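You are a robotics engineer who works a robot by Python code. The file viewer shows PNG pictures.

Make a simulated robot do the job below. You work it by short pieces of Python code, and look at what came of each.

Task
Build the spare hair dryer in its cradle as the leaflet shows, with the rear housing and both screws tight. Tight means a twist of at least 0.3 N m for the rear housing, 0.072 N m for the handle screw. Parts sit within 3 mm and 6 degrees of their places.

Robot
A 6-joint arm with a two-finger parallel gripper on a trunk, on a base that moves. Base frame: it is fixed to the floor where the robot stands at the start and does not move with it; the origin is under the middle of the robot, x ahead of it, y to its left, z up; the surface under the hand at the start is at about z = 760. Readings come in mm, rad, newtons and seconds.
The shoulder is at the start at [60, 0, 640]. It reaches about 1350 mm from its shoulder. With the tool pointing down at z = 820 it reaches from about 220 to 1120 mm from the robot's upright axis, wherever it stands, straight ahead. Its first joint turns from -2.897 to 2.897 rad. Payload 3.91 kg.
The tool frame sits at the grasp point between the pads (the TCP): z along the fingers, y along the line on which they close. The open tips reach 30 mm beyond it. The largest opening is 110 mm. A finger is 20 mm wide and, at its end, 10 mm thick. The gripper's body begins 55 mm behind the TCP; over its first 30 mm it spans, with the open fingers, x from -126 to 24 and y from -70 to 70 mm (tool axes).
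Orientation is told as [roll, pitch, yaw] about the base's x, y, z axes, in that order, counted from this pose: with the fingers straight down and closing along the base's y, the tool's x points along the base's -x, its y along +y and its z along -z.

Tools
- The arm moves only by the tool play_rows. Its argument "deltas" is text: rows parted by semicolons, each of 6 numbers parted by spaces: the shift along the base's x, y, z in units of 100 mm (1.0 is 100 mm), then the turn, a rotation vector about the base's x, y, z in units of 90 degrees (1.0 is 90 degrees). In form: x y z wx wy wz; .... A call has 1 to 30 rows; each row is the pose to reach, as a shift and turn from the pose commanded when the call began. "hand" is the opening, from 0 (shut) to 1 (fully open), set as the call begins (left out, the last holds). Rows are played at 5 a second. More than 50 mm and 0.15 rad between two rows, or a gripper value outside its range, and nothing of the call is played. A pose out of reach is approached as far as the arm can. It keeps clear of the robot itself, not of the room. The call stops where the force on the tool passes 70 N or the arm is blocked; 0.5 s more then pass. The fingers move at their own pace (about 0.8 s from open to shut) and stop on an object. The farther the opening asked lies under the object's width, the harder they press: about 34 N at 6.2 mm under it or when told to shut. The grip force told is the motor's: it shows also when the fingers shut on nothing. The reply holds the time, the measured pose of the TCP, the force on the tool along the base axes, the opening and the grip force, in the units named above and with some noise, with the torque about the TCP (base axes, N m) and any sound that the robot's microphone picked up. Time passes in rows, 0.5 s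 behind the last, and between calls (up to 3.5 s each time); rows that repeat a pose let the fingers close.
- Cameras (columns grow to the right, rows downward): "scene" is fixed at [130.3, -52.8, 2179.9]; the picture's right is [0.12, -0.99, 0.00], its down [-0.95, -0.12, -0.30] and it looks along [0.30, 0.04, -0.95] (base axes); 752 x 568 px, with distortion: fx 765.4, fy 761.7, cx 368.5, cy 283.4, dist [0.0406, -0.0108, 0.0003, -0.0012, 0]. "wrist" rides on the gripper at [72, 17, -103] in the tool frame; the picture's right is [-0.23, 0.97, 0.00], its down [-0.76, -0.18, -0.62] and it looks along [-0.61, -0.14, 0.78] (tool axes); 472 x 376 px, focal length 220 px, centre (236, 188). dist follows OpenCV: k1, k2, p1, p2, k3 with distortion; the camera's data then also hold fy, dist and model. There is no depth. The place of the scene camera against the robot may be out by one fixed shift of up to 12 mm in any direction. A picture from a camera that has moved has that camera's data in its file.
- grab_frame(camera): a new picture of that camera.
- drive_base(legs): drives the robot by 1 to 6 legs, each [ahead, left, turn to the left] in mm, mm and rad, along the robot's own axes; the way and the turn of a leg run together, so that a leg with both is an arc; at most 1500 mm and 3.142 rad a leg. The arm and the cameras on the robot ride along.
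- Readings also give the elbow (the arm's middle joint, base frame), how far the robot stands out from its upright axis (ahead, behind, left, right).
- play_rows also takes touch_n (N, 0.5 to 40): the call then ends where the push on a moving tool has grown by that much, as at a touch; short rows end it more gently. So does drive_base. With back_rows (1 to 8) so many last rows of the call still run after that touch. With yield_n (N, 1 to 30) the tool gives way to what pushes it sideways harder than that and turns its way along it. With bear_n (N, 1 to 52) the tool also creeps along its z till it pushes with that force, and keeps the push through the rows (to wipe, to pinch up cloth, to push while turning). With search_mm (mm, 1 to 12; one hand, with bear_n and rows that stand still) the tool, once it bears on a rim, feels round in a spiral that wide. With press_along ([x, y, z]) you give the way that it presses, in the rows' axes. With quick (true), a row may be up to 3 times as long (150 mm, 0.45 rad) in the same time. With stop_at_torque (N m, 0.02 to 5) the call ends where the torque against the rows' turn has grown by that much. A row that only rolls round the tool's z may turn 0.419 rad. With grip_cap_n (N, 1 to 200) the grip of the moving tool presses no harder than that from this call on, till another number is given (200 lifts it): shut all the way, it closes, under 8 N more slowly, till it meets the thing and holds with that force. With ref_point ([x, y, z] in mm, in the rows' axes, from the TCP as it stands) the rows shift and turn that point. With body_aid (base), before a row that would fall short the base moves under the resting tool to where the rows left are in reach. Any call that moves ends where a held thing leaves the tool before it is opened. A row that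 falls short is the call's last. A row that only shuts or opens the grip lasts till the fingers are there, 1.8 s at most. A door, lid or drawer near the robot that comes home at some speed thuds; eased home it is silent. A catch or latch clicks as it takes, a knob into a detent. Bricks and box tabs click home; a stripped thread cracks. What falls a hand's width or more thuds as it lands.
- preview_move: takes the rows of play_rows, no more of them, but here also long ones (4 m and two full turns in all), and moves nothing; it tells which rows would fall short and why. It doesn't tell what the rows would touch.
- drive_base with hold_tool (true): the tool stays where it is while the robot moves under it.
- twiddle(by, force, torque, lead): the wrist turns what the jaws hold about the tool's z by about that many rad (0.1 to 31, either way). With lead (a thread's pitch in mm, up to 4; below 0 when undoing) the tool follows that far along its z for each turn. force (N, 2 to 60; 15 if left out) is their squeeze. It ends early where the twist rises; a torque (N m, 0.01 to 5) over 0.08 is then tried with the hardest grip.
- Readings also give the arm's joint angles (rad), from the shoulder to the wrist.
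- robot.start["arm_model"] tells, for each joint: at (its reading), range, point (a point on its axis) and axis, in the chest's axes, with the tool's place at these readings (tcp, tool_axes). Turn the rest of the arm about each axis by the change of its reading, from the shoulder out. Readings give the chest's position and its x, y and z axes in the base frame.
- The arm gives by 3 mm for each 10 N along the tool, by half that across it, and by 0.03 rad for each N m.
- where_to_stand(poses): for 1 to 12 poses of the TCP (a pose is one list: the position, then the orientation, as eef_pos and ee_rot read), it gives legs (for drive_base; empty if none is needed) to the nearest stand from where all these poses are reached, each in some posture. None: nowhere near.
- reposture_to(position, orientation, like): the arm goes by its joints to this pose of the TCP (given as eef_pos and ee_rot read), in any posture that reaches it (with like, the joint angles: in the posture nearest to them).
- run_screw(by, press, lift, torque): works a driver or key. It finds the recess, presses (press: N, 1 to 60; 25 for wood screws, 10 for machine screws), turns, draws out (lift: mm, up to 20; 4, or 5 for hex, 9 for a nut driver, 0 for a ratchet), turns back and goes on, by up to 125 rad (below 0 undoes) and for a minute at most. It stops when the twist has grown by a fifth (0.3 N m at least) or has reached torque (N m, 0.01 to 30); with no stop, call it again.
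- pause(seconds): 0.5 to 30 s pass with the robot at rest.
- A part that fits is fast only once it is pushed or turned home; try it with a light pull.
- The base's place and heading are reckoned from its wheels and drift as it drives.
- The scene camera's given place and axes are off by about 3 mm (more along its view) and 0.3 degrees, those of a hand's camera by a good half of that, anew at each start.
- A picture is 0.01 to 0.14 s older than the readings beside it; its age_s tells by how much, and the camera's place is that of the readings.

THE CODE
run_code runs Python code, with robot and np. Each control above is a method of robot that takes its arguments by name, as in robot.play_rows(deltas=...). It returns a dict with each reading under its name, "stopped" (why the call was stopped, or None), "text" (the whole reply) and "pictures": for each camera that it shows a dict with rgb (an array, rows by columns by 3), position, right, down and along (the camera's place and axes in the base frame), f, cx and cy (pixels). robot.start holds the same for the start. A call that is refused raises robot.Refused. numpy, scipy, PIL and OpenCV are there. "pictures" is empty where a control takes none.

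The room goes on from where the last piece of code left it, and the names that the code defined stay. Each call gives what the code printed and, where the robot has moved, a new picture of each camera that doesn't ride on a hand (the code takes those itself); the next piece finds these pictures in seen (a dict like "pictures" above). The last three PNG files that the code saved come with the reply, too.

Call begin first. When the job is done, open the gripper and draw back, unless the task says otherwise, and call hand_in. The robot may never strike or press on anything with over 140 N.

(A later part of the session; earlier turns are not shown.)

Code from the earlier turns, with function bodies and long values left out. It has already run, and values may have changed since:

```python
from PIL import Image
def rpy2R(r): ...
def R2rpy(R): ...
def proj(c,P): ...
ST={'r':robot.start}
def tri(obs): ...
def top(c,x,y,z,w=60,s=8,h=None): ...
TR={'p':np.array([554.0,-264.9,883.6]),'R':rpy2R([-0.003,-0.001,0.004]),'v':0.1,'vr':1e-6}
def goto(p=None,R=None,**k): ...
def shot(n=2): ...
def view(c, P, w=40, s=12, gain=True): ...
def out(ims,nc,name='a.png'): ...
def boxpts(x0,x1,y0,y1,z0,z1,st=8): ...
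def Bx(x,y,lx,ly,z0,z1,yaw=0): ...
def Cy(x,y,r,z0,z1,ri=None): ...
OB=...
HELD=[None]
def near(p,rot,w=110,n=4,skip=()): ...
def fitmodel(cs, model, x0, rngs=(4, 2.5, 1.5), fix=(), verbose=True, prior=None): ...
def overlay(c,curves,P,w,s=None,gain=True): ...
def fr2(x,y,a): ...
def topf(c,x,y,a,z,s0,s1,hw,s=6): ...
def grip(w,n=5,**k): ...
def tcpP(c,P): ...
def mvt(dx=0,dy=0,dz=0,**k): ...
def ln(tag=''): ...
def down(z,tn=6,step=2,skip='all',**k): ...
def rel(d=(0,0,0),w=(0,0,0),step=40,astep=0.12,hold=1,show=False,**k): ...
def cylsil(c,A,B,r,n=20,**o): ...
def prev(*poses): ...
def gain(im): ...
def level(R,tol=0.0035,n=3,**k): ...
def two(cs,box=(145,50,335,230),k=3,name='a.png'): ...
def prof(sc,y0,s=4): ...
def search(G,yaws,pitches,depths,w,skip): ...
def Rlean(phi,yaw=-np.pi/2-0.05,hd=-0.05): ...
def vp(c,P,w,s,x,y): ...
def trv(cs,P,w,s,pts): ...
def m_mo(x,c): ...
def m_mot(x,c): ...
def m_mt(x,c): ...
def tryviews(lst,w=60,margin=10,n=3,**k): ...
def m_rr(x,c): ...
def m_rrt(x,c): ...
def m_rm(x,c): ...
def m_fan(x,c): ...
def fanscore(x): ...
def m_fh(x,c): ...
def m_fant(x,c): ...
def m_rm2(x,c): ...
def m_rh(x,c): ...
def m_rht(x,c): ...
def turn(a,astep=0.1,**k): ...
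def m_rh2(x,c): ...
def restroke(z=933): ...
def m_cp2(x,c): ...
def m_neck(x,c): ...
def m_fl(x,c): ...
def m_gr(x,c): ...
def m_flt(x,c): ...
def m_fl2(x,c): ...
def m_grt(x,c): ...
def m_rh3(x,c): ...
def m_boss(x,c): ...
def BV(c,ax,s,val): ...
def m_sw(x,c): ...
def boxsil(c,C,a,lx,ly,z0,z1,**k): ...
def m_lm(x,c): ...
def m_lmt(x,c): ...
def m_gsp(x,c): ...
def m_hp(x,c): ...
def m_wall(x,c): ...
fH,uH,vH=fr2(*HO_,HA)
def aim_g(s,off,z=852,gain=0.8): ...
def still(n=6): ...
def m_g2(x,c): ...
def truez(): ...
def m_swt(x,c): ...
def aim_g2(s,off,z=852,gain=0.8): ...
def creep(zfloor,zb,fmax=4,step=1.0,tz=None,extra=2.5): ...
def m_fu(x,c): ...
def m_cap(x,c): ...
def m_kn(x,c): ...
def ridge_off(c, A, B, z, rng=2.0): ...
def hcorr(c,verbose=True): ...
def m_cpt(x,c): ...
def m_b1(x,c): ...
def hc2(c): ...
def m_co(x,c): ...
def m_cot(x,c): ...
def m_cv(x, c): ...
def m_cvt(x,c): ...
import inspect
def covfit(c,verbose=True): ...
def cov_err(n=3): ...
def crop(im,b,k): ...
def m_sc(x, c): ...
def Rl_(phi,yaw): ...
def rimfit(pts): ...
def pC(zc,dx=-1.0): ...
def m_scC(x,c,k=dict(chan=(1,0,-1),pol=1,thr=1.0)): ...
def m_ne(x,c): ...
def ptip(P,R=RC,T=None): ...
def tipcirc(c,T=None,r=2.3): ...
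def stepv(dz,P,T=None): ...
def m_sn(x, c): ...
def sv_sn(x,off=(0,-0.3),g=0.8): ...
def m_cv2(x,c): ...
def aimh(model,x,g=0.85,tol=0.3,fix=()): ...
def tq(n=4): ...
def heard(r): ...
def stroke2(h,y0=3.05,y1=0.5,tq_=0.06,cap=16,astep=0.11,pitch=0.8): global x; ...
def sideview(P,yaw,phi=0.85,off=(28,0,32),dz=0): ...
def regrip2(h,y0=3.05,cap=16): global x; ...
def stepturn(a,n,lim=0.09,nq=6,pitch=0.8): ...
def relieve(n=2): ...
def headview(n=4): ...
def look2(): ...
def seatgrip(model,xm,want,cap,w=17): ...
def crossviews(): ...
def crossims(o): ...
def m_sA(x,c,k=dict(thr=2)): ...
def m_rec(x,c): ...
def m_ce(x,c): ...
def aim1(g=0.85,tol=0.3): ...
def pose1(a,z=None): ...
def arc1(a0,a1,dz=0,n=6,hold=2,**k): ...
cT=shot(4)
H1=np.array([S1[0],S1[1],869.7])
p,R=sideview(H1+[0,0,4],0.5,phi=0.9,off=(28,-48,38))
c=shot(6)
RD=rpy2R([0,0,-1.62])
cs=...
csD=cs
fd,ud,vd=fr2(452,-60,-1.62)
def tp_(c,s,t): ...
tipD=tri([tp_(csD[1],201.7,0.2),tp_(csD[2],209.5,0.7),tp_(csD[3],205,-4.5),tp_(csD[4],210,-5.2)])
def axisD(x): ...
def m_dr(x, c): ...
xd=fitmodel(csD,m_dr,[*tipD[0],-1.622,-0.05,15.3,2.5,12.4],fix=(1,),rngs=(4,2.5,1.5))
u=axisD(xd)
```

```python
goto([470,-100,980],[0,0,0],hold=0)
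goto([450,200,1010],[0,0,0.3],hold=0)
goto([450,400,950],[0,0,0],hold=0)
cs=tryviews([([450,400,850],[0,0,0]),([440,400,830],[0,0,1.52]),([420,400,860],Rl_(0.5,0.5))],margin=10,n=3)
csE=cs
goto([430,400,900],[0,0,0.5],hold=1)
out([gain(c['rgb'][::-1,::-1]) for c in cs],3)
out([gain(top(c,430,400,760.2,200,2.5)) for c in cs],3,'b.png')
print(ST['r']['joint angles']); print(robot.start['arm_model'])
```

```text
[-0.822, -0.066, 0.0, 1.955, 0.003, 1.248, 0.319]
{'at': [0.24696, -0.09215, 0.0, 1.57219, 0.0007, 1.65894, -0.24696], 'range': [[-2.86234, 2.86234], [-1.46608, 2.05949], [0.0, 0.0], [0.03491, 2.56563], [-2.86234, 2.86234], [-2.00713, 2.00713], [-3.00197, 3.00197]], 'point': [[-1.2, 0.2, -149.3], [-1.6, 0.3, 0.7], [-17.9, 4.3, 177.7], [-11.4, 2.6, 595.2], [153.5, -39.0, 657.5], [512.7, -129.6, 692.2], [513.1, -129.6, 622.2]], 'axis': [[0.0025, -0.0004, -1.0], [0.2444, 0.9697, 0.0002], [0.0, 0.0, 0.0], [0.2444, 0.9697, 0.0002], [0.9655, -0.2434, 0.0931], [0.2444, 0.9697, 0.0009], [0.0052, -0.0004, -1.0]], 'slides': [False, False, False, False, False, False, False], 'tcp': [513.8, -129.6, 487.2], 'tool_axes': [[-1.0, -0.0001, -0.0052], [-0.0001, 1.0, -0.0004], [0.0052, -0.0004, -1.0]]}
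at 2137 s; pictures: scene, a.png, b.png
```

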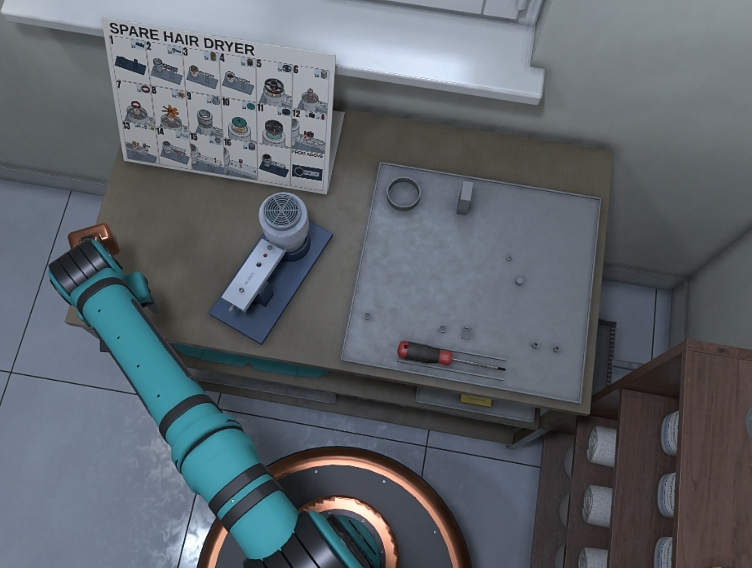

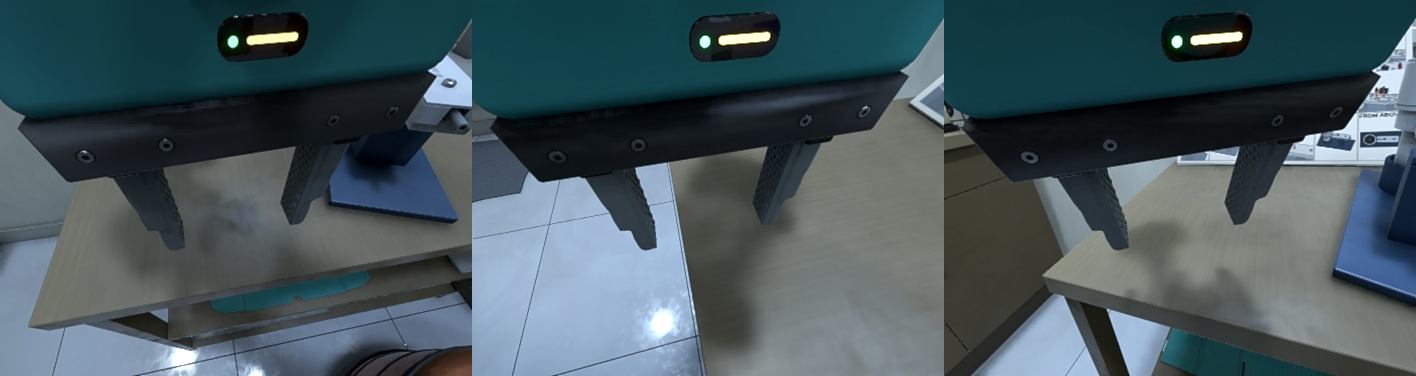

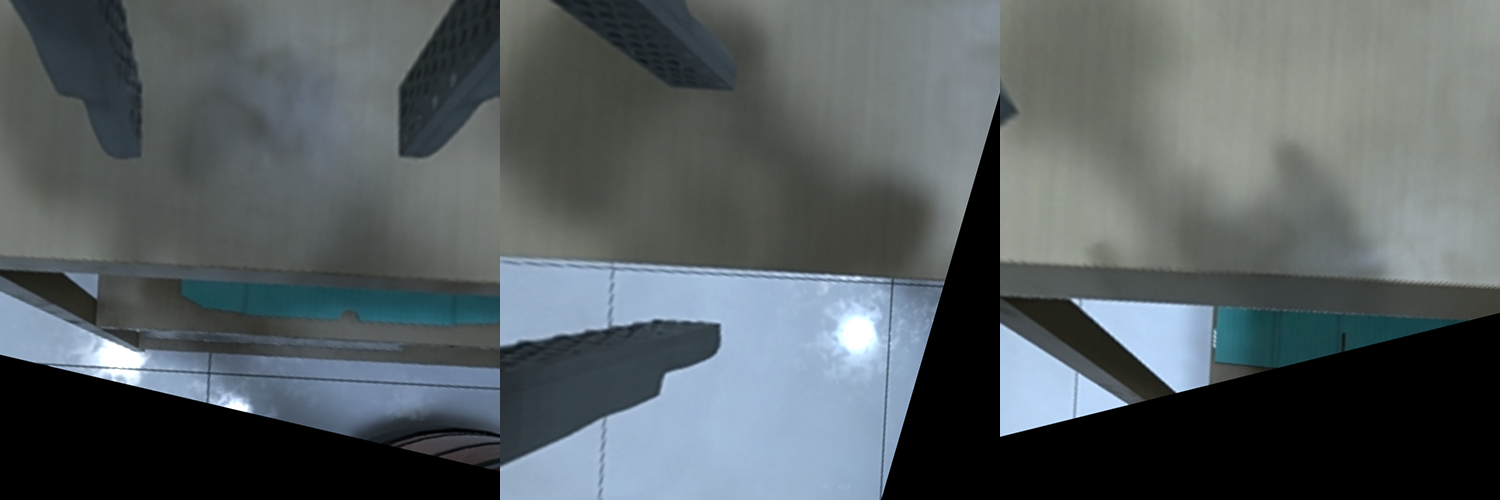

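```python
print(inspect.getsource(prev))
hT=-0.053; nT=np.array([np.cos(hT),np.sin(hT),0]); E0=np.array([422,400,760.2])
def RHz(ph): return Rl_(-ph,hT+np.pi)
RG=RHz(np.pi/2-0.045); print(RG.round(3))
PG=E0+nT*14+[0,0,17]
print(OB['table'](np.array([[422,400,750.],[412,400,750.],[430,400,700.]])))
prev(([400,400,950],[0,0,1.8]),([400,400,950],[0,0,3.09]),([380,400,930],RHz(0.8)),([370,402,880],RG),(PG-nT*60,RG),(PG,RG),(PG+[0,0,250],RG),([450,380,1130],RHz(0.8)),([480,330,1130],RHz(0)))
print(near(PG,RG,50,4))
```

```text
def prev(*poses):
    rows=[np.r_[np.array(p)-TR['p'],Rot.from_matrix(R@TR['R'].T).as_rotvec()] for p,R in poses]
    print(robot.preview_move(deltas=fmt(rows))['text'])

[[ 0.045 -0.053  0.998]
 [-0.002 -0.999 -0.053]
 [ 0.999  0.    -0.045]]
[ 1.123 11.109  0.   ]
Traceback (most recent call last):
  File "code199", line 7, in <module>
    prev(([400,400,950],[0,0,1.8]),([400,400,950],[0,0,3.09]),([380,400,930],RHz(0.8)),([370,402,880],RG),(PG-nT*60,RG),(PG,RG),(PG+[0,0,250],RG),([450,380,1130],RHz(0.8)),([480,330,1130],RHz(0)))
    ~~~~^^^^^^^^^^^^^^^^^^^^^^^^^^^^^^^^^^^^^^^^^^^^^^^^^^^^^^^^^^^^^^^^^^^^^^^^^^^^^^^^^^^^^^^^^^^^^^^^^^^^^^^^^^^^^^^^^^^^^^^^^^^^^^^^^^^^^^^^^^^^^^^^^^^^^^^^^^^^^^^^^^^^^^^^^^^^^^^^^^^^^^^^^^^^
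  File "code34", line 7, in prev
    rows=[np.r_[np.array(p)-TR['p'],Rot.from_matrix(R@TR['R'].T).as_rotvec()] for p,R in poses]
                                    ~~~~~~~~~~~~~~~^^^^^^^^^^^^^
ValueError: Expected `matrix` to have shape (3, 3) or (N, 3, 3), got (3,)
at 2137 s; pictures: none, as the robot has not moved
```

```python
prev(([400,400,950],rpy2R([0,0,1.8])),([400,400,950],RHz(0)),([380,400,930],RHz(0.8)),([370,402,880],RG),(PG-nT*60,RG),(PG,RG),(PG+[0,0,250],RG),([450,380,1130],RHz(0.8)),([480,330,1130],RHz(0)))
print(near(PG,RG,50,4))
```

```text
every row is in reach
[('table', 5.9, [-10, 25, 30]), ('cplate', 68.6, [-6, 35, 30]), ('handle', 129.3, [10, 35, 30]), ('coveron', 130.9, [10, 35, 30])]
at 2137 s; pictures: scene
```

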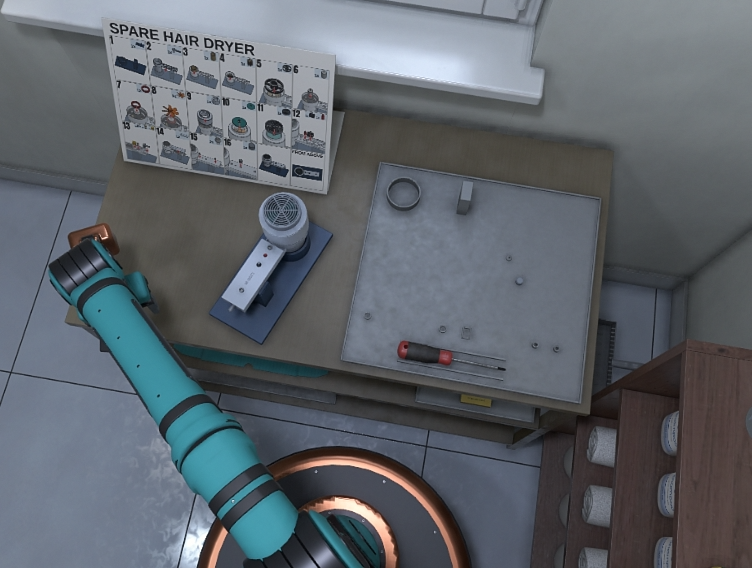

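```python
goto([450,380,1000],[0,0,0],hold=0)
goto([450,50,1010],[0,0,-0.8],hold=0)
uD=axisD(xd); PD=xd[:3]-uD*155; RD=rpy2R([0,0,xd[3]]); xd0=xd.copy(); print(PD)
goto([PD[0],PD[1],900],RD,hold=0); grip(52,2)
goto([PD[0],PD[1],835],RD,step=15,hold=2); level(RD); ln()
c=shot(3); x=fitmodel([c],m_dr,xd,fix=(1,2,4,5,6,7),rngs=(3,1.5)); e=tcpP(c,x[:3]-axisD(x)*155); print(e,x[3]-R2rpy(c['tR'])[2])
out([overlay(c,m_dr(x,c),PD,160)],1)
```

```text
[ 450.381 -119.768  779.268]
 cmd [ 450.3 -119.7  835. ] pos [ 449.8 -119.4  835.2] rot [-0.003 -0.002 -1.637] F [ 0.1 -0.4 -0.6] T [-0.01  0.02 -0.02] w 51.7 
fit [ 440.347 -274.276  772.54    -1.638   -0.043   16.703    2.754   12.638] n [46] mad [0.2]
[ 0.323  0.747 55.927] -2.6579537345083892e-05
at 2147 s; pictures: scene, a.png
```

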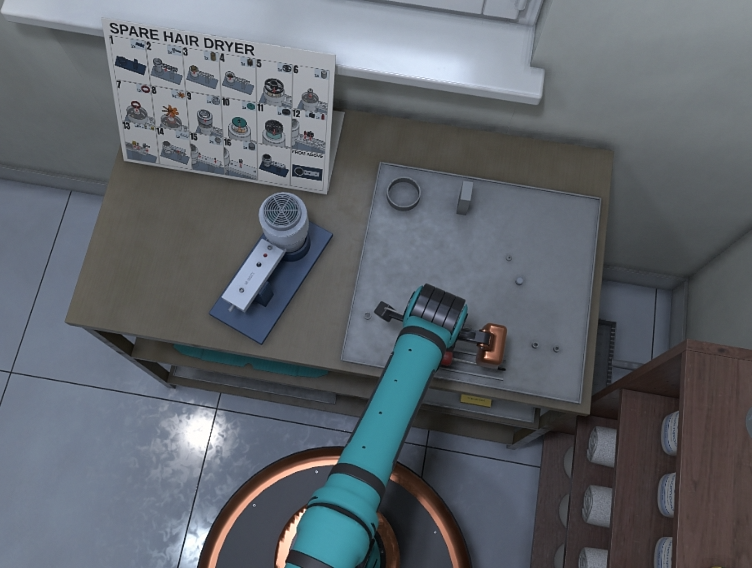

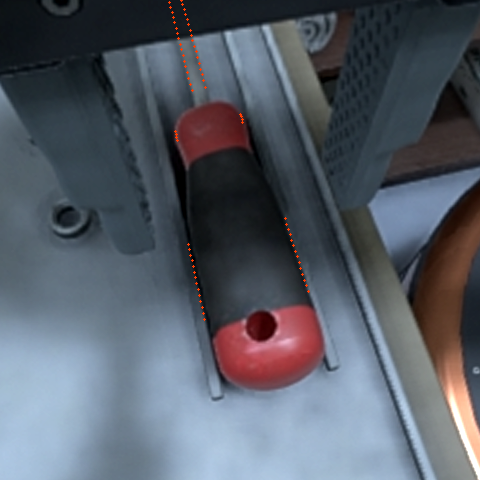

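```python
mvt(0,0.9,0,skip='all',hold=0); grip(46,2)
down(802,tn=5,step=5); ln()
grip(0,10,grip_cap_n=12); ln()
grip(0,5,grip_cap_n=30); ln()
cD0=shot(3); PICKD=TR['p'].copy(); print(PICKD)
rel([0,0,20],step=4,hold=3,skip='all'); ln(); print(tq(4))
cD1=shot(3)
two([cD0,cD1],box=(130,0,350,230),k=3)
```

```text
cmd [ 451.3 -119.7  802.3] pos [ 452.  -119.2  803.7] rot [-0.001  0.    -1.637] F [-0.1 -0.  -0.1] T [-0.02  0.01  0.02] w 45.8 
 cmd [ 451.3 -119.7  802.3] pos [ 452.2 -119.3  803.7] rot [-0.003  0.    -1.637] F [ 0.1 -0.3  0. ] T [-0.02  0.    0.03] w 33.1 
 cmd [ 451.3 -119.7  802.3] pos [ 452.1 -119.4  803.8] rot [-0.004  0.001 -1.638] F [0.2 0.5 0.2] T [ 0.06 -0.03 -0.03] w 32.8 
[ 451.316 -119.71   802.255]
 cmd [ 451.4 -119.8  822.3] pos [ 452.1 -120.   822.9] rot [-0.004  0.001 -1.64 ] F [ 0.3  0.1 -0.4] T [ 0.01 -0.04  0.02] w 32.8 
(array([-0.088, -0.053, -0.712]), array([ 0.028,  0.003, -0.003]))
at 2159 s; pictures: scene, a.png
```

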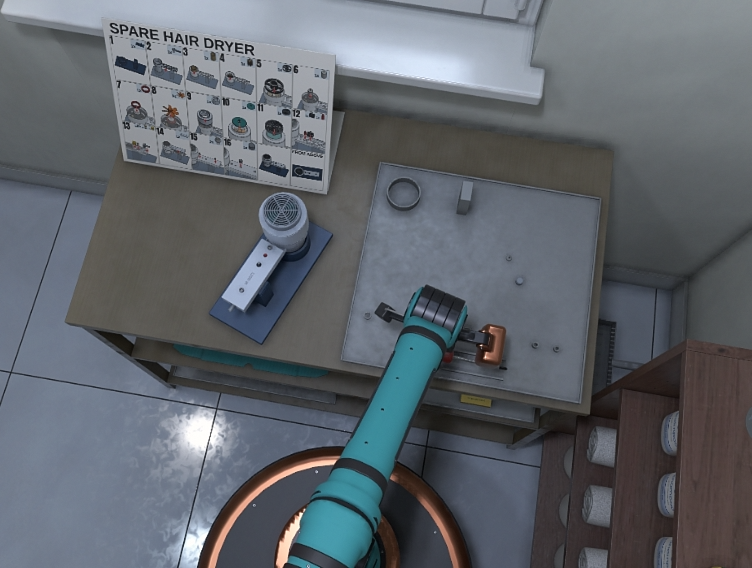

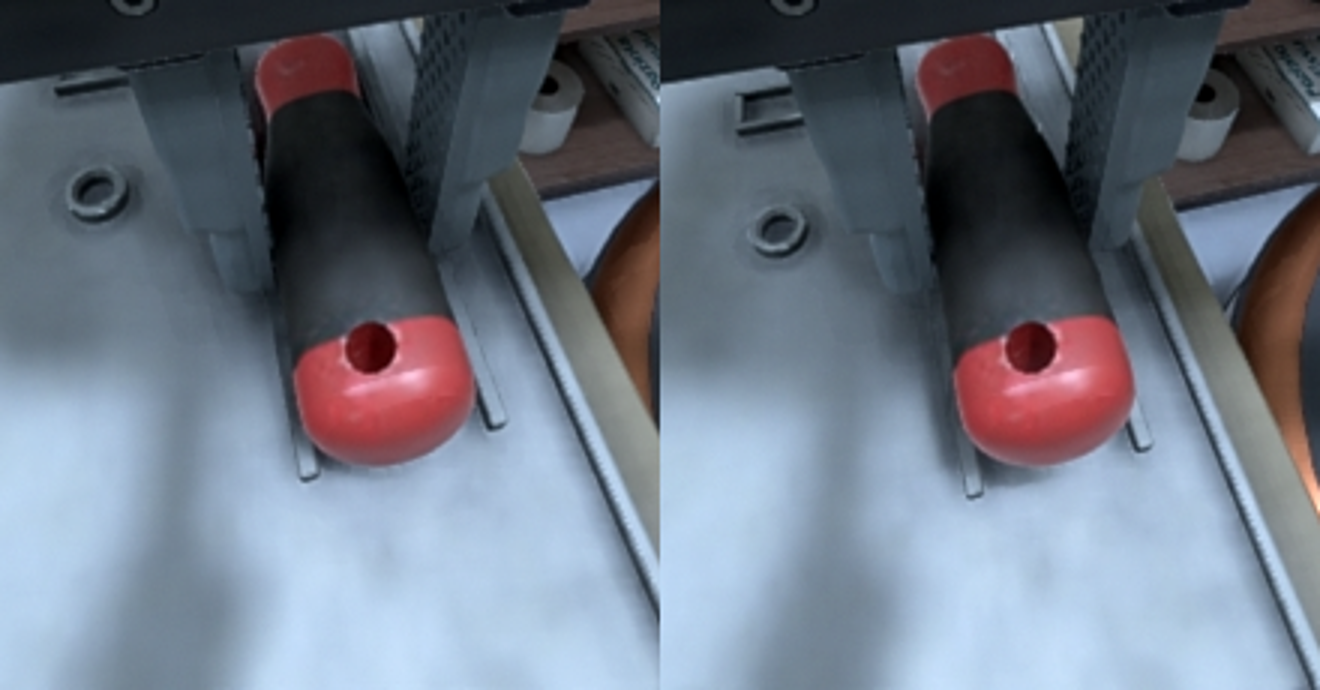

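```python
del OB['driver'],OB['shaft']
HELD[0]=np.vstack([boxpts(-55,48,-16,16,6,39),boxpts(-156,-55,-3,3,24,33)])
goto([451,-120,1010],RD,hold=0)
goto([420,100,1020],[0,0,-0.8],hold=0)
PL=E0+nT*42
goto([PL[0],PL[1],1000],[0,0,hT],hold=0)
goto([PL[0],PL[1],812],[0,0,hT],step=25,hold=2); level([0,0,hT]); ln()
c=shot(2)
r=down(792,tn=3,step=1.5); ln(); print(still(4))
c2=shot(2)
out([gain(k['rgb'][::-1,::-1]) for k in (c,c2)],2)
```

```text
cmd [463.9 397.8 812. ] pos [463.  397.6 812.1] rot [ 0.003 -0.004 -0.053] F [-0.2  0.3 -0.9] T [0.   0.03 0.  ] w 32.8 
 cmd [463.9 397.8 797.2] pos [464.2 397.3 797.2] rot [ 0.001  0.001 -0.051] F [ 0.7  0.1 -2.2] T [0.   0.01 0.03] w 32.8 stopped in row 13: the force on the tool changed by as much as was ask
[0.224 0.111 0.68 ]
at 2174 s; pictures: scene, a.png
```

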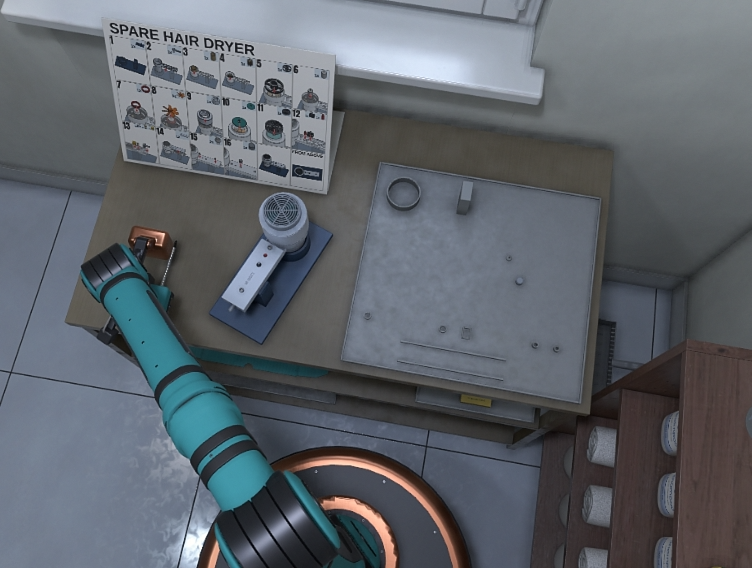

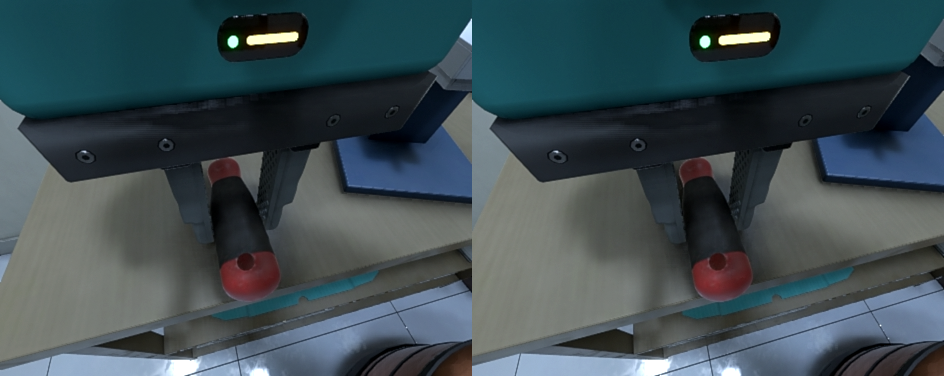

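```python
for i in range(4):
    rel([0,0,-0.5],hold=1,skip='all',free=False); f=still(4); print(f.round(1))
    if f[2]<-0.3: break
c0=shot(2)
grip(0,4,grip_cap_n=4); grip(40,5); ln()
c1=shot(2); robot.pause(seconds=3); c2=shot(2)
HELD[0]=None
two([c0,c1,c2],box=(150,10,330,230),k=2)
```

```text
[-0.1  0.8 -0.3]
 cmd [463.9 397.8 796.7] pos [464.1 397.4 796.9] rot [-0.002  0.001 -0.051] F [ 0.1 -0.2  0.2] T [-0.03  0.01  0.  ] w 40.2
at 2181 s; pictures: scene, a.png
```

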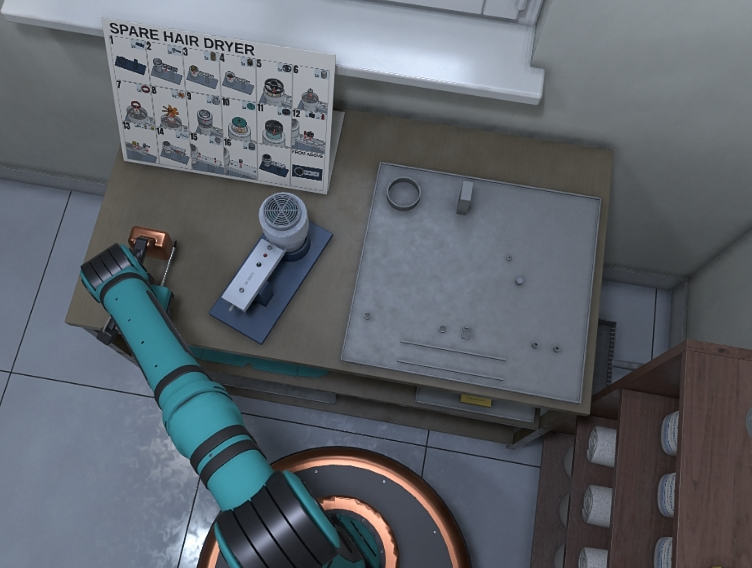

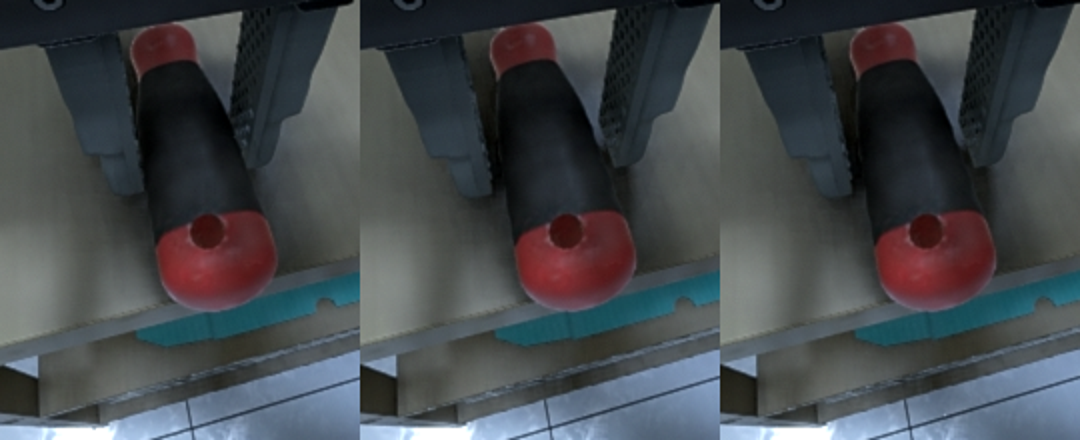

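```python
grip(52,2)
rel([0,0,45],step=10,hold=1,skip='all')
uD=np.array([np.cos(hT)*np.cos(0.043),np.sin(hT)*np.cos(0.043),-np.sin(0.043)])
tip0=np.array([PL[0],PL[1],775])+uD*155
pm=PL+nT*5; OB['driver']=Bx(pm[0],pm[1],104,34,760,793,hT); pm=PL+nT*105; OB['shaft']=Bx(pm[0],pm[1],104,6,760,776,hT)
cs=tryviews([([500,396,845],[0,0,hT]),([590,392,830],[0,0,hT]),([560,410,840],[0,0,1.52]),([470,415,845],[0,0,1.52])],margin=8,n=3)
csD2=cs
xd=fitmodel(cs,m_dr,[*tip0,hT,-0.043,16.7,2.75,12.6],fix=(0,),rngs=(4,2.5,1.5)); u=axisD(xd)
print('handle end',xd[:3]-u*202)
out([overlay(c,m_dr(xd,c)+[xd[:3]-u*202],xd[:3]-u*110,240) for c in cs],2)
out([topf(c,*(xd[:2]-u[:2]*202),xd[3],z,-20,220,25,4) for c,z in zip(cs,(777,769,769,777))],1,'b.png')
```

```text
fit [618.58  387.227 767.333  -0.07   -0.037  16.563   1.893  12.322] n [76, 50, 81, 54] mad [0.6, 0.15, 0.35, 0.29]
handle end [417.214 401.393 774.754]
at 2190 s; pictures: scene, a.png, b.png
```

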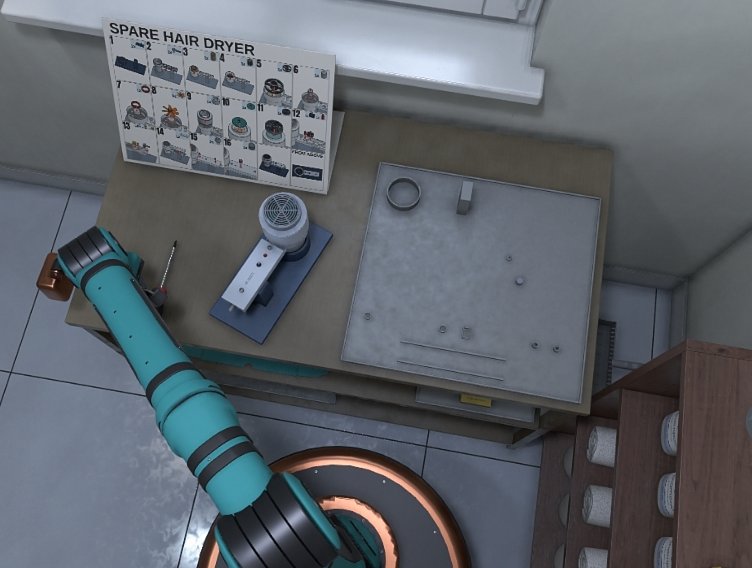

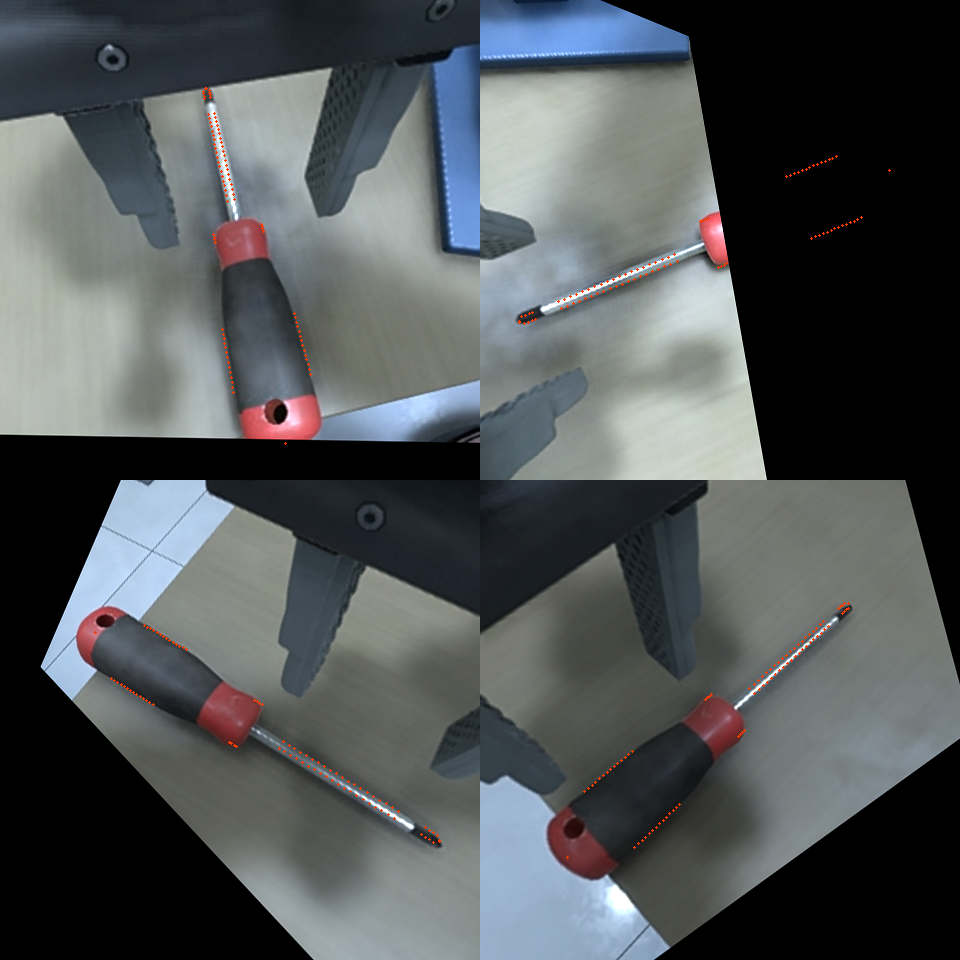

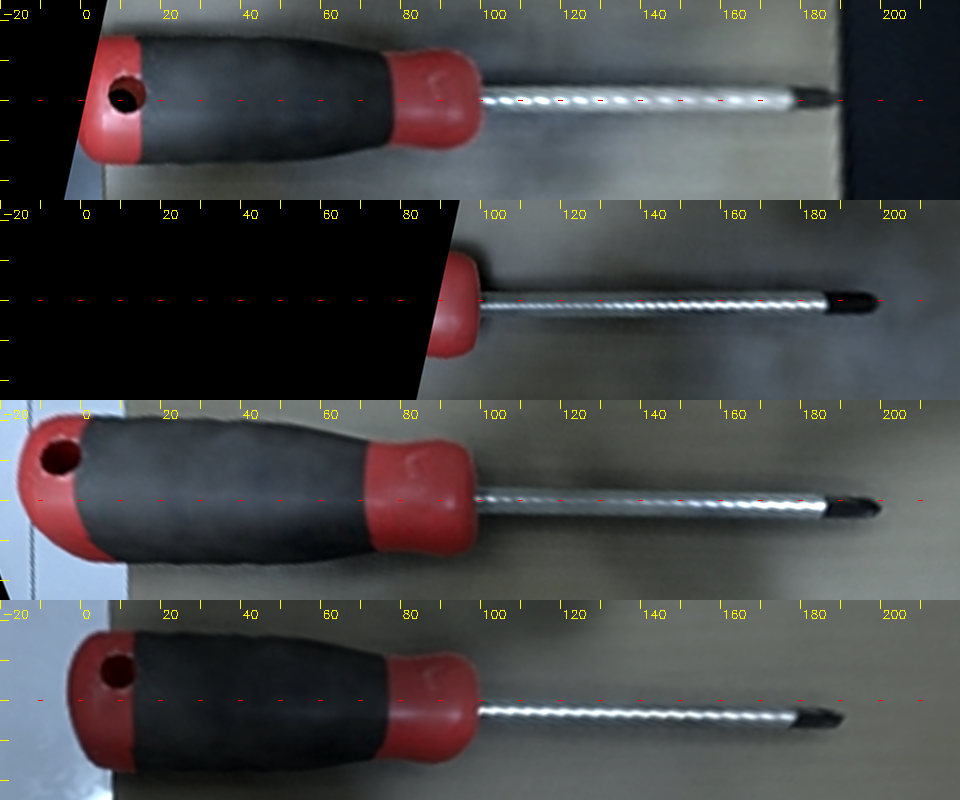

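```python
fd2,ud2,vd2=fr2(*(xd[:2]-u[:2]*202),xd[3])
def tp2(i,s,t): return (cs[i],proj(cs[i],fd2(s,t,(777,769,769,777)[i]))[0])
T2=tri([tp2(1,199.5,-0.5),tp2(2,200,-2.2),tp2(3,191,-4.7)]); C2=tri([tp2(0,100.5,0),tp2(1,100,-0.7),tp2(2,98.5,0.3),tp2(3,99.7,-2.5)]); print(T2,C2)
a=T2[0]-C2[0]; print(np.linalg.norm(a),np.arctan2(a[1],a[0]),np.arcsin(a[2]/np.linalg.norm(a)))
hD=-0.068; pD=-0.042
uD=np.array([np.cos(hD)*np.cos(pD),np.sin(hD)*np.cos(pD),np.sin(pD)]); ED=np.array([415.5,401.4,775.2]); TD=ED+uD*201.5; print(TD)
def RHz(ph): return Rl_(-ph,hD+np.pi)
RG=RHz(np.pi/2+pD); print(RG[:,2],uD)
PG=ED+uD*22; print(PG,near(PG,RG,46,4,skip=('driver','shaft')))
goto([440,410,950],[0,0,1.6],hold=0)
goto([400,402,950],RHz(0),hold=0)
goto([370,403,930],RHz(0.8),hold=0)
goto([350,405,880],RG,hold=0); print(ST['r']['joint angles'])
goto(PG-uD*75,RG,step=20,hold=2,margin=8); level(RG); ln(); print(ST['r']['joint angles'],ST['r']['elbow'])
c=shot(3); cG=c
Image.fromarray(gain(c['rgb'])).resize((944,752),Image.BICUBIC).save('a.png')
```

```text
(array([618.466, 386.2  , 764.927]), [array([-0.1, -0.1]), array([-0.2, -0.1]), array([0.1, 0.1])]) (array([517.211, 393.465, 775.077]), [array([-1.1, -1. ]), array([-1.4,  1.1]), array([-1. ,  1.3]), array([0.6, 1.2])])
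102.02125036346473 -0.07162252518826276 -0.09965607962900973
[616.357 387.721 766.739]
[ 0.997 -0.068 -0.042] [ 0.997 -0.068 -0.042]
[437.43  399.906 774.276] [('table', 3.0, [-10, 23, 30]), ('cplate', 70.5, [-2, 33, 30]), ('handle', 132.3, [10, 33, 30]), ('coveron', 134.1, [10, 33, 30])]
[-1.374, -0.084, 0.0, 2.414, -1.632, 1.442, -0.808]
 cmd [362.7 404.6 777.2] pos [362.6 404.5 778.4] rot [0.063 1.523 3.133] F [-0.2 -0.5 -0.2] T [0.   0.05 0.  ] w 52.4 
[-1.342, 0.086, 0.0, 2.492, -1.679, 1.447, -0.562] [81.8, 94.4, 1224.7]
at 2202 s; pictures: scene, a.png
```

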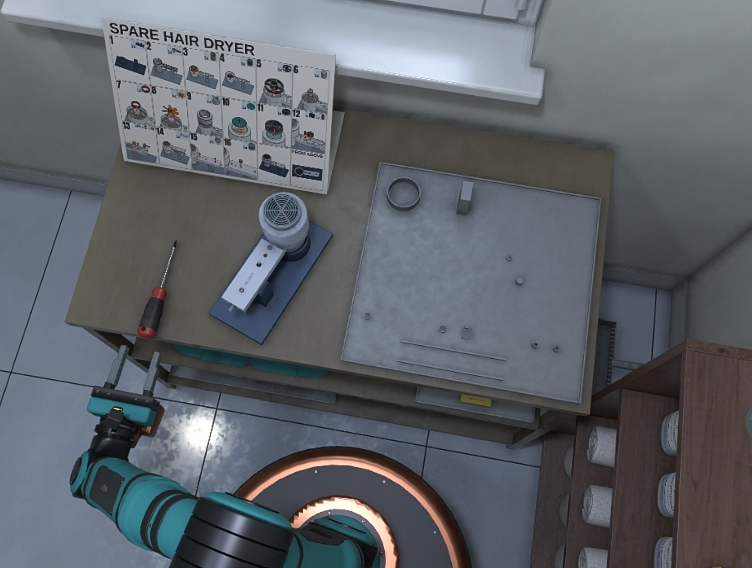

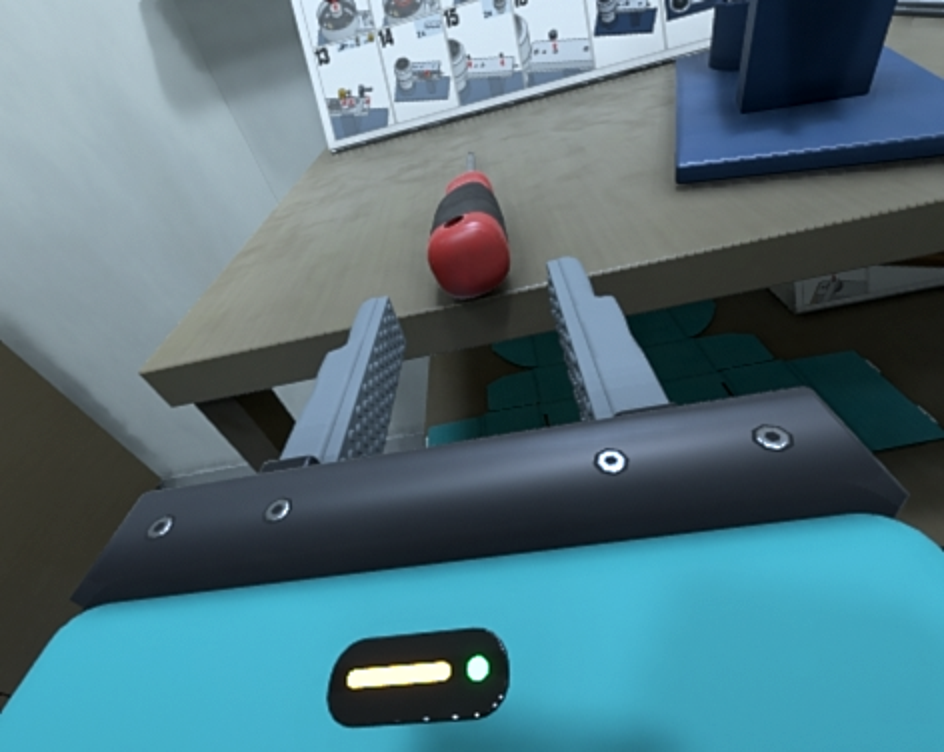

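```python
RK=dict(chan=(1,-.5,-.5),thr=4)
def ring(c,C,u,r,n=14,span=1.1,sign=1,**k):
    w=c['position']-C; w=w-u*(w@u); w/=np.linalg.norm(w); v=np.cross(u,w); a=np.linspace(-span,span,n)
    P=C+r*(np.cos(a)[:,None]*w+np.sin(a)[:,None]*v); Tn=-np.sin(a)[:,None]*w+np.cos(a)[:,None]*v
    return (P,(np.tile(u*sign,(n,1)),Tn),k)
def m_dr2(x,c):
    # tip xyz, heading, pitch, d ring1, r ring1, d ring2, r ring2, r collar
    u=axisD(x); T=np.array(x[:3]); f=lambda d: T-u*d
    o=[ring(c,f(x[5]),u,x[6],pol=-1,**RK),ring(c,f(x[7]),u,x[8],n=10,pol=1,**RK)]
    o+=cylsil(c,f(x[5]+1),f(x[5]+4),x[6]-0.1,4,pol=-1,**RK)+cylsil(c,f(106),f(112),x[9],5,pol=-1,**RK)
    o+=cylsil(c,f(5),f(11),x[10],6,pol=1,thr=4)+cylsil(c,f(150),f(180),x[6],8,pol=1,thr=4)[0:0]
    return o
x0=[618.5,386.2,765,-0.072,-0.075,187,16.3,124,11.7,12.5,2.7]
xe=fitmodel(csD2+[cG],m_dr2,x0,fix=(0,),rngs=(4,2.5,1.5,1.5)); u=axisD(xe); print('end',xe[:3]-u*202)
x0=[440.5,-274.3,771.2,-1.638,-0.075,187,16.3,124,11.7,12.5,2.7]
xe0=fitmodel(csD,m_dr2,x0,fix=(1,),rngs=(4,2.5,1.5,1.5))
out([overlay(c,m_dr2(xe,c)+[xe[:3]-u*202],xe[:3]-u*120,240) for c in csD2+[cG]],3)
```

```text
fit [618.5   386.04  765.423  -0.075  -0.055 187.915  16.799 126.798  12.341  12.983   2.678] n [40, 19, 53, 54, 34] mad [0.3, 0.21, 0.41, 0.29, 0.4]
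end [417.376 401.244 776.473]
fit [ 440.194 -274.3    770.987   -1.634   -0.058  188.172   16.682  126.956   12.343   13.013    2.517] n [40, 40, 12, 47, 50] mad [0.31, 0.51, 0.49, 0.32, 0.35]
at 2202 s; pictures: a.png
```

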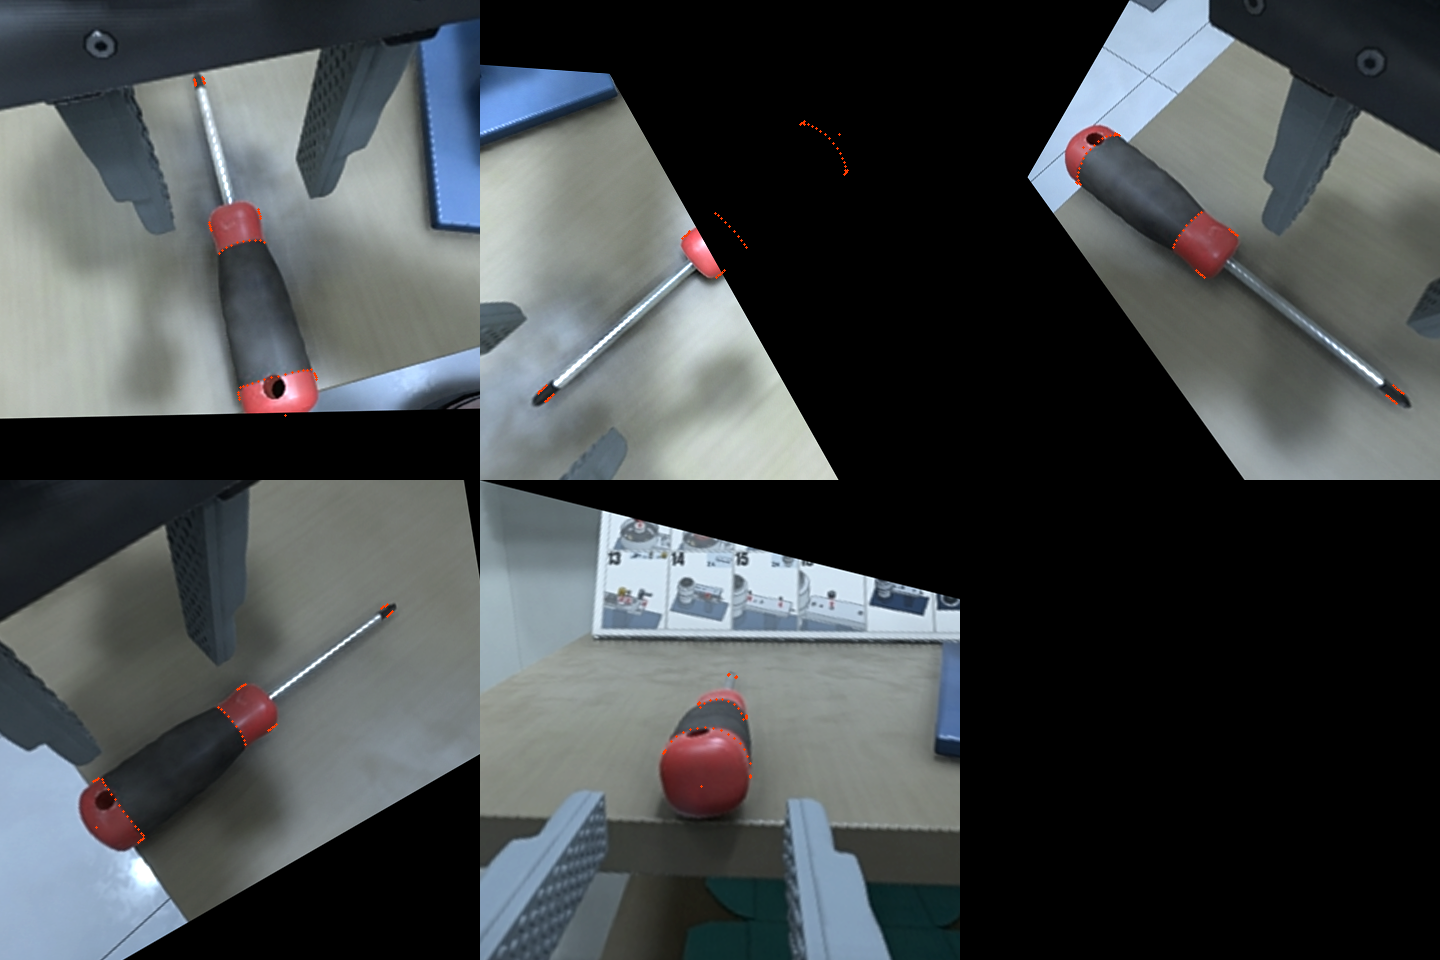

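```python
hD=-0.075; pD=-0.056; uD=axisD([0,0,0,hD,pD]); ED=np.array([417.3,401.2,776.7])
RG=RHz(np.pi/2+pD); PG=ED+uD*24; print(PG,near(PG,RG,46,3,skip=('driver','shaft')))
goto(PG-uD*70,RG,hold=1,margin=8); grip(46,2); level(RG)
goto(PG-uD*30,RG,step=8,hold=2,skip=('driver',),margin=2,touch_n=5); level(RG); ln()
def drfit(c,x=None):
    x=fitmodel([c],m_dr2,xe if x is None else x,fix=(0,4,5,6,7,8,9,10),rngs=(3,2,1.5)); u=axisD(x)
    print('end in tool',tcpP(c,x[:3]-u*202).round(2),'tip in tool',tcpP(c,x[:3]).round(2)); return x
c=shot(4); x=drfit(c)
out([overlay(c,m_dr2(x,c),xe[:3]-uD*150,120)],1)
```

```text
[441.195 399.405 775.357] [('table', 3.7, [-10, 23, 30]), ('cplate', 69.3, [-2, 33, 30]), ('handle', 130.8, [10, 33, 30])]
 cmd [411.2 401.6 777. ] pos [410.9 401.6 776.3] rot [ 0.098  1.515 -3.116] F [ 0.1  0.3 -0.1] T [ 0.03 -0.03  0.02] w 45.6 
fit [618.5   385.549 765.85   -0.078  -0.055 187.915  16.799 126.798  12.341  12.983   2.678] n [51] mad [0.32]
end in tool [ 0.64 -0.2   6.43] tip in tool [  0.9    1.04 208.43]
at 2209 s; pictures: scene, a.png
```

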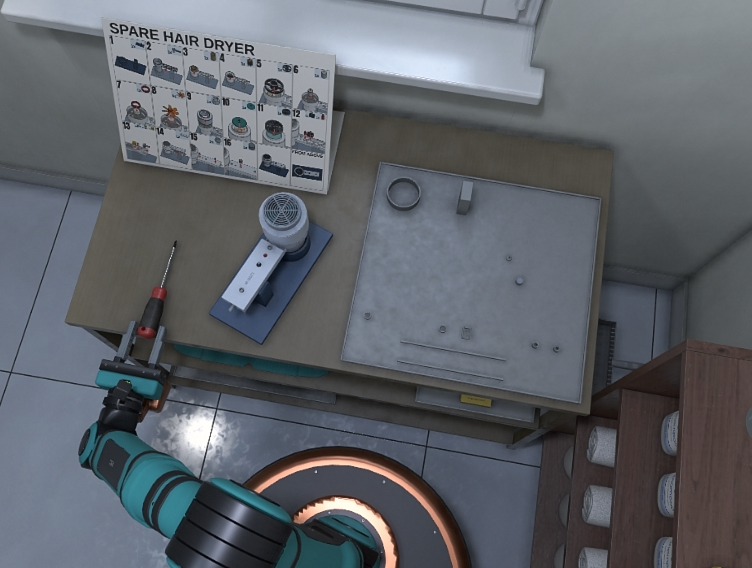

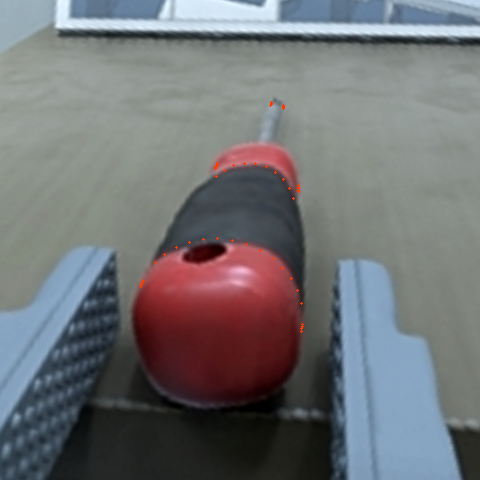

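```python
mvt(0.7,0.1,32,step=6,hold=2,skip=('driver',),margin=2,touch_n=5); level(RG); ln()
c=shot(4); x=drfit(c); cg0=c
e=tcpP(c,x[:3]-axisD(x)*170)
if abs(e[0])>0.4 or abs(e[1]+0.3)>0.6: mvt(e[0]*0.8,(e[1]+0.3)*0.8,0,skip='all',hold=2); c=shot(4); x=drfit(c)
grip(0,10,grip_cap_n=8); ln()
grip(0,6,grip_cap_n=200); ln(); print(ST['r']['gripper_force'])
c=shot(4); x=drfit(c); cg1=c; PGR=TR['p'].copy(); RGR=TR['R'].copy()
out([overlay(k,m_dr2(x,k),xe[:3]-uD*150,120) for k in (cg0,cg1)],2)
```

```text
cmd [443.  399.3 776. ] pos [442.4 399.  776.9] rot [0.008 1.512 3.073] F [-0.3  0.4 -0.1] T [0.02 0.03 0.  ] w 45.6 
fit [618.5   385.84  765.202  -0.075  -0.055 187.915  16.799 126.798  12.341  12.983   2.678] n [44] mad [0.37]
end in tool [ -1.41  -0.32 -24.97] tip in tool [ -0.62  -0.6  177.03]
fit [618.5   386.11  765.504  -0.074  -0.055 187.915  16.799 126.798  12.341  12.983   2.678] n [43] mad [0.4]
end in tool [ -0.12  -0.66 -25.17] tip in tool [  0.82  -1.13 176.83]
 cmd [442.8 399.2 775. ] pos [441.9 399.  775.8] rot [0.055 1.51  3.122] F [0.2 0.8 1.3] T [ 0.   -0.05  0.04] w 33.4 
 cmd [442.8 399.2 775. ] pos [441.9 398.9 775.8] rot [0.055 1.51  3.124] F [0.4 1.3 2.4] T [ 0.04 -0.04  0.02] w 32.9 
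33.1
fit [618.5   386.084 765.792  -0.071  -0.055 187.915  16.799 126.798  12.341  12.983   2.678] n [35] mad [0.51]
end in tool [ -0.22  -0.12 -24.81] tip in tool [  0.97  -0.43 177.19]
at 2217 s; pictures: scene, a.png
```

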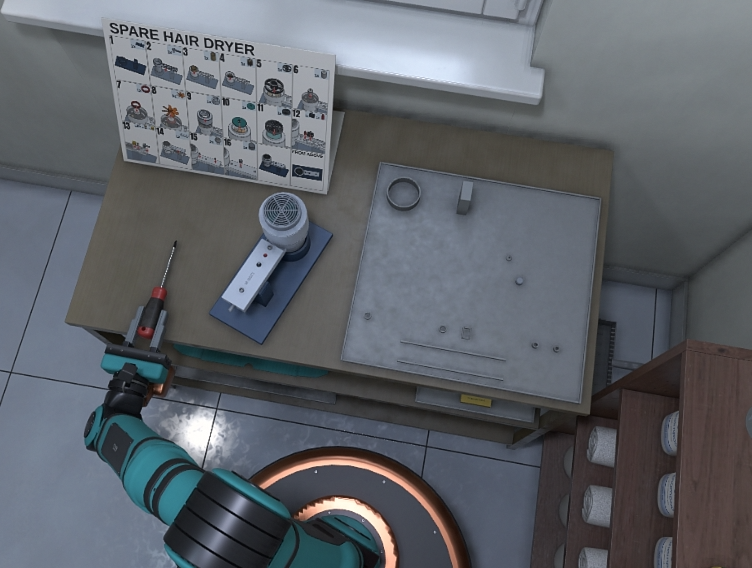

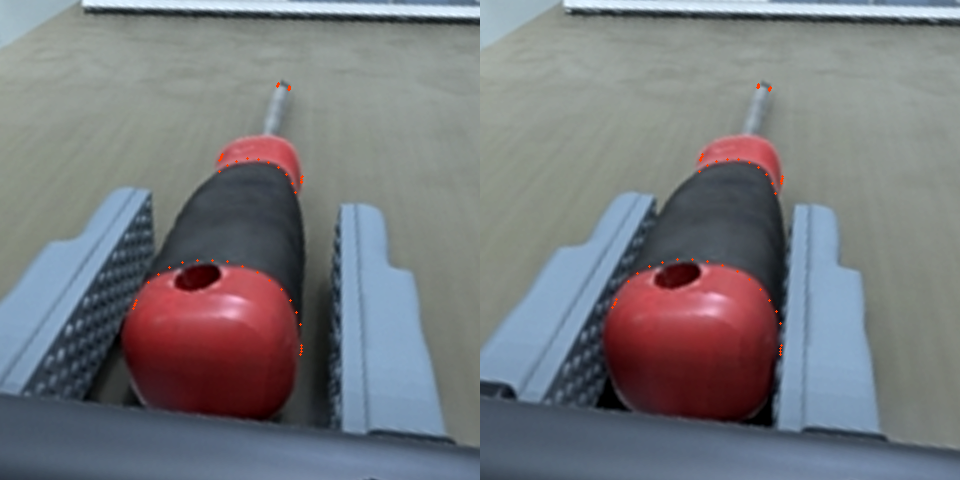

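```python
del OB['driver'],OB['shaft']
HELD[0]=np.vstack([boxpts(-16,16,-16,16,-25,77),boxpts(-3,3,-3,3,77,177)])
rel([0,0,30],step=6,hold=2,skip='all'); ln()
ca_=shot(4)
goto([435,400,1000],RG,step=30,hold=0)
goto([450,385,1120],RHz(0.8),hold=0)
goto([480,330,1130],[0,0,2.9],hold=2); ln()
cb_=shot(4)
two([cg1,ca_,cb_],box=(190,110,290,230),k=4)
```

```text
cmd [442.9 399.1 804.9] pos [443.3 398.5 804. ] rot [0.074 1.512 3.141] F [-0.3  0.3 -0.4] T [-0.02  0.06 -0.03] w 32.9 
 cmd [ 480.   329.8 1130.1] pos [ 480.1  328.9 1130.6] rot [0.    0.004 2.901] F [-0.8 -0.1 -0.8] T [ 0.02 -0.01  0.04] w 32.9
at 2224 s; pictures: scene, a.png
```

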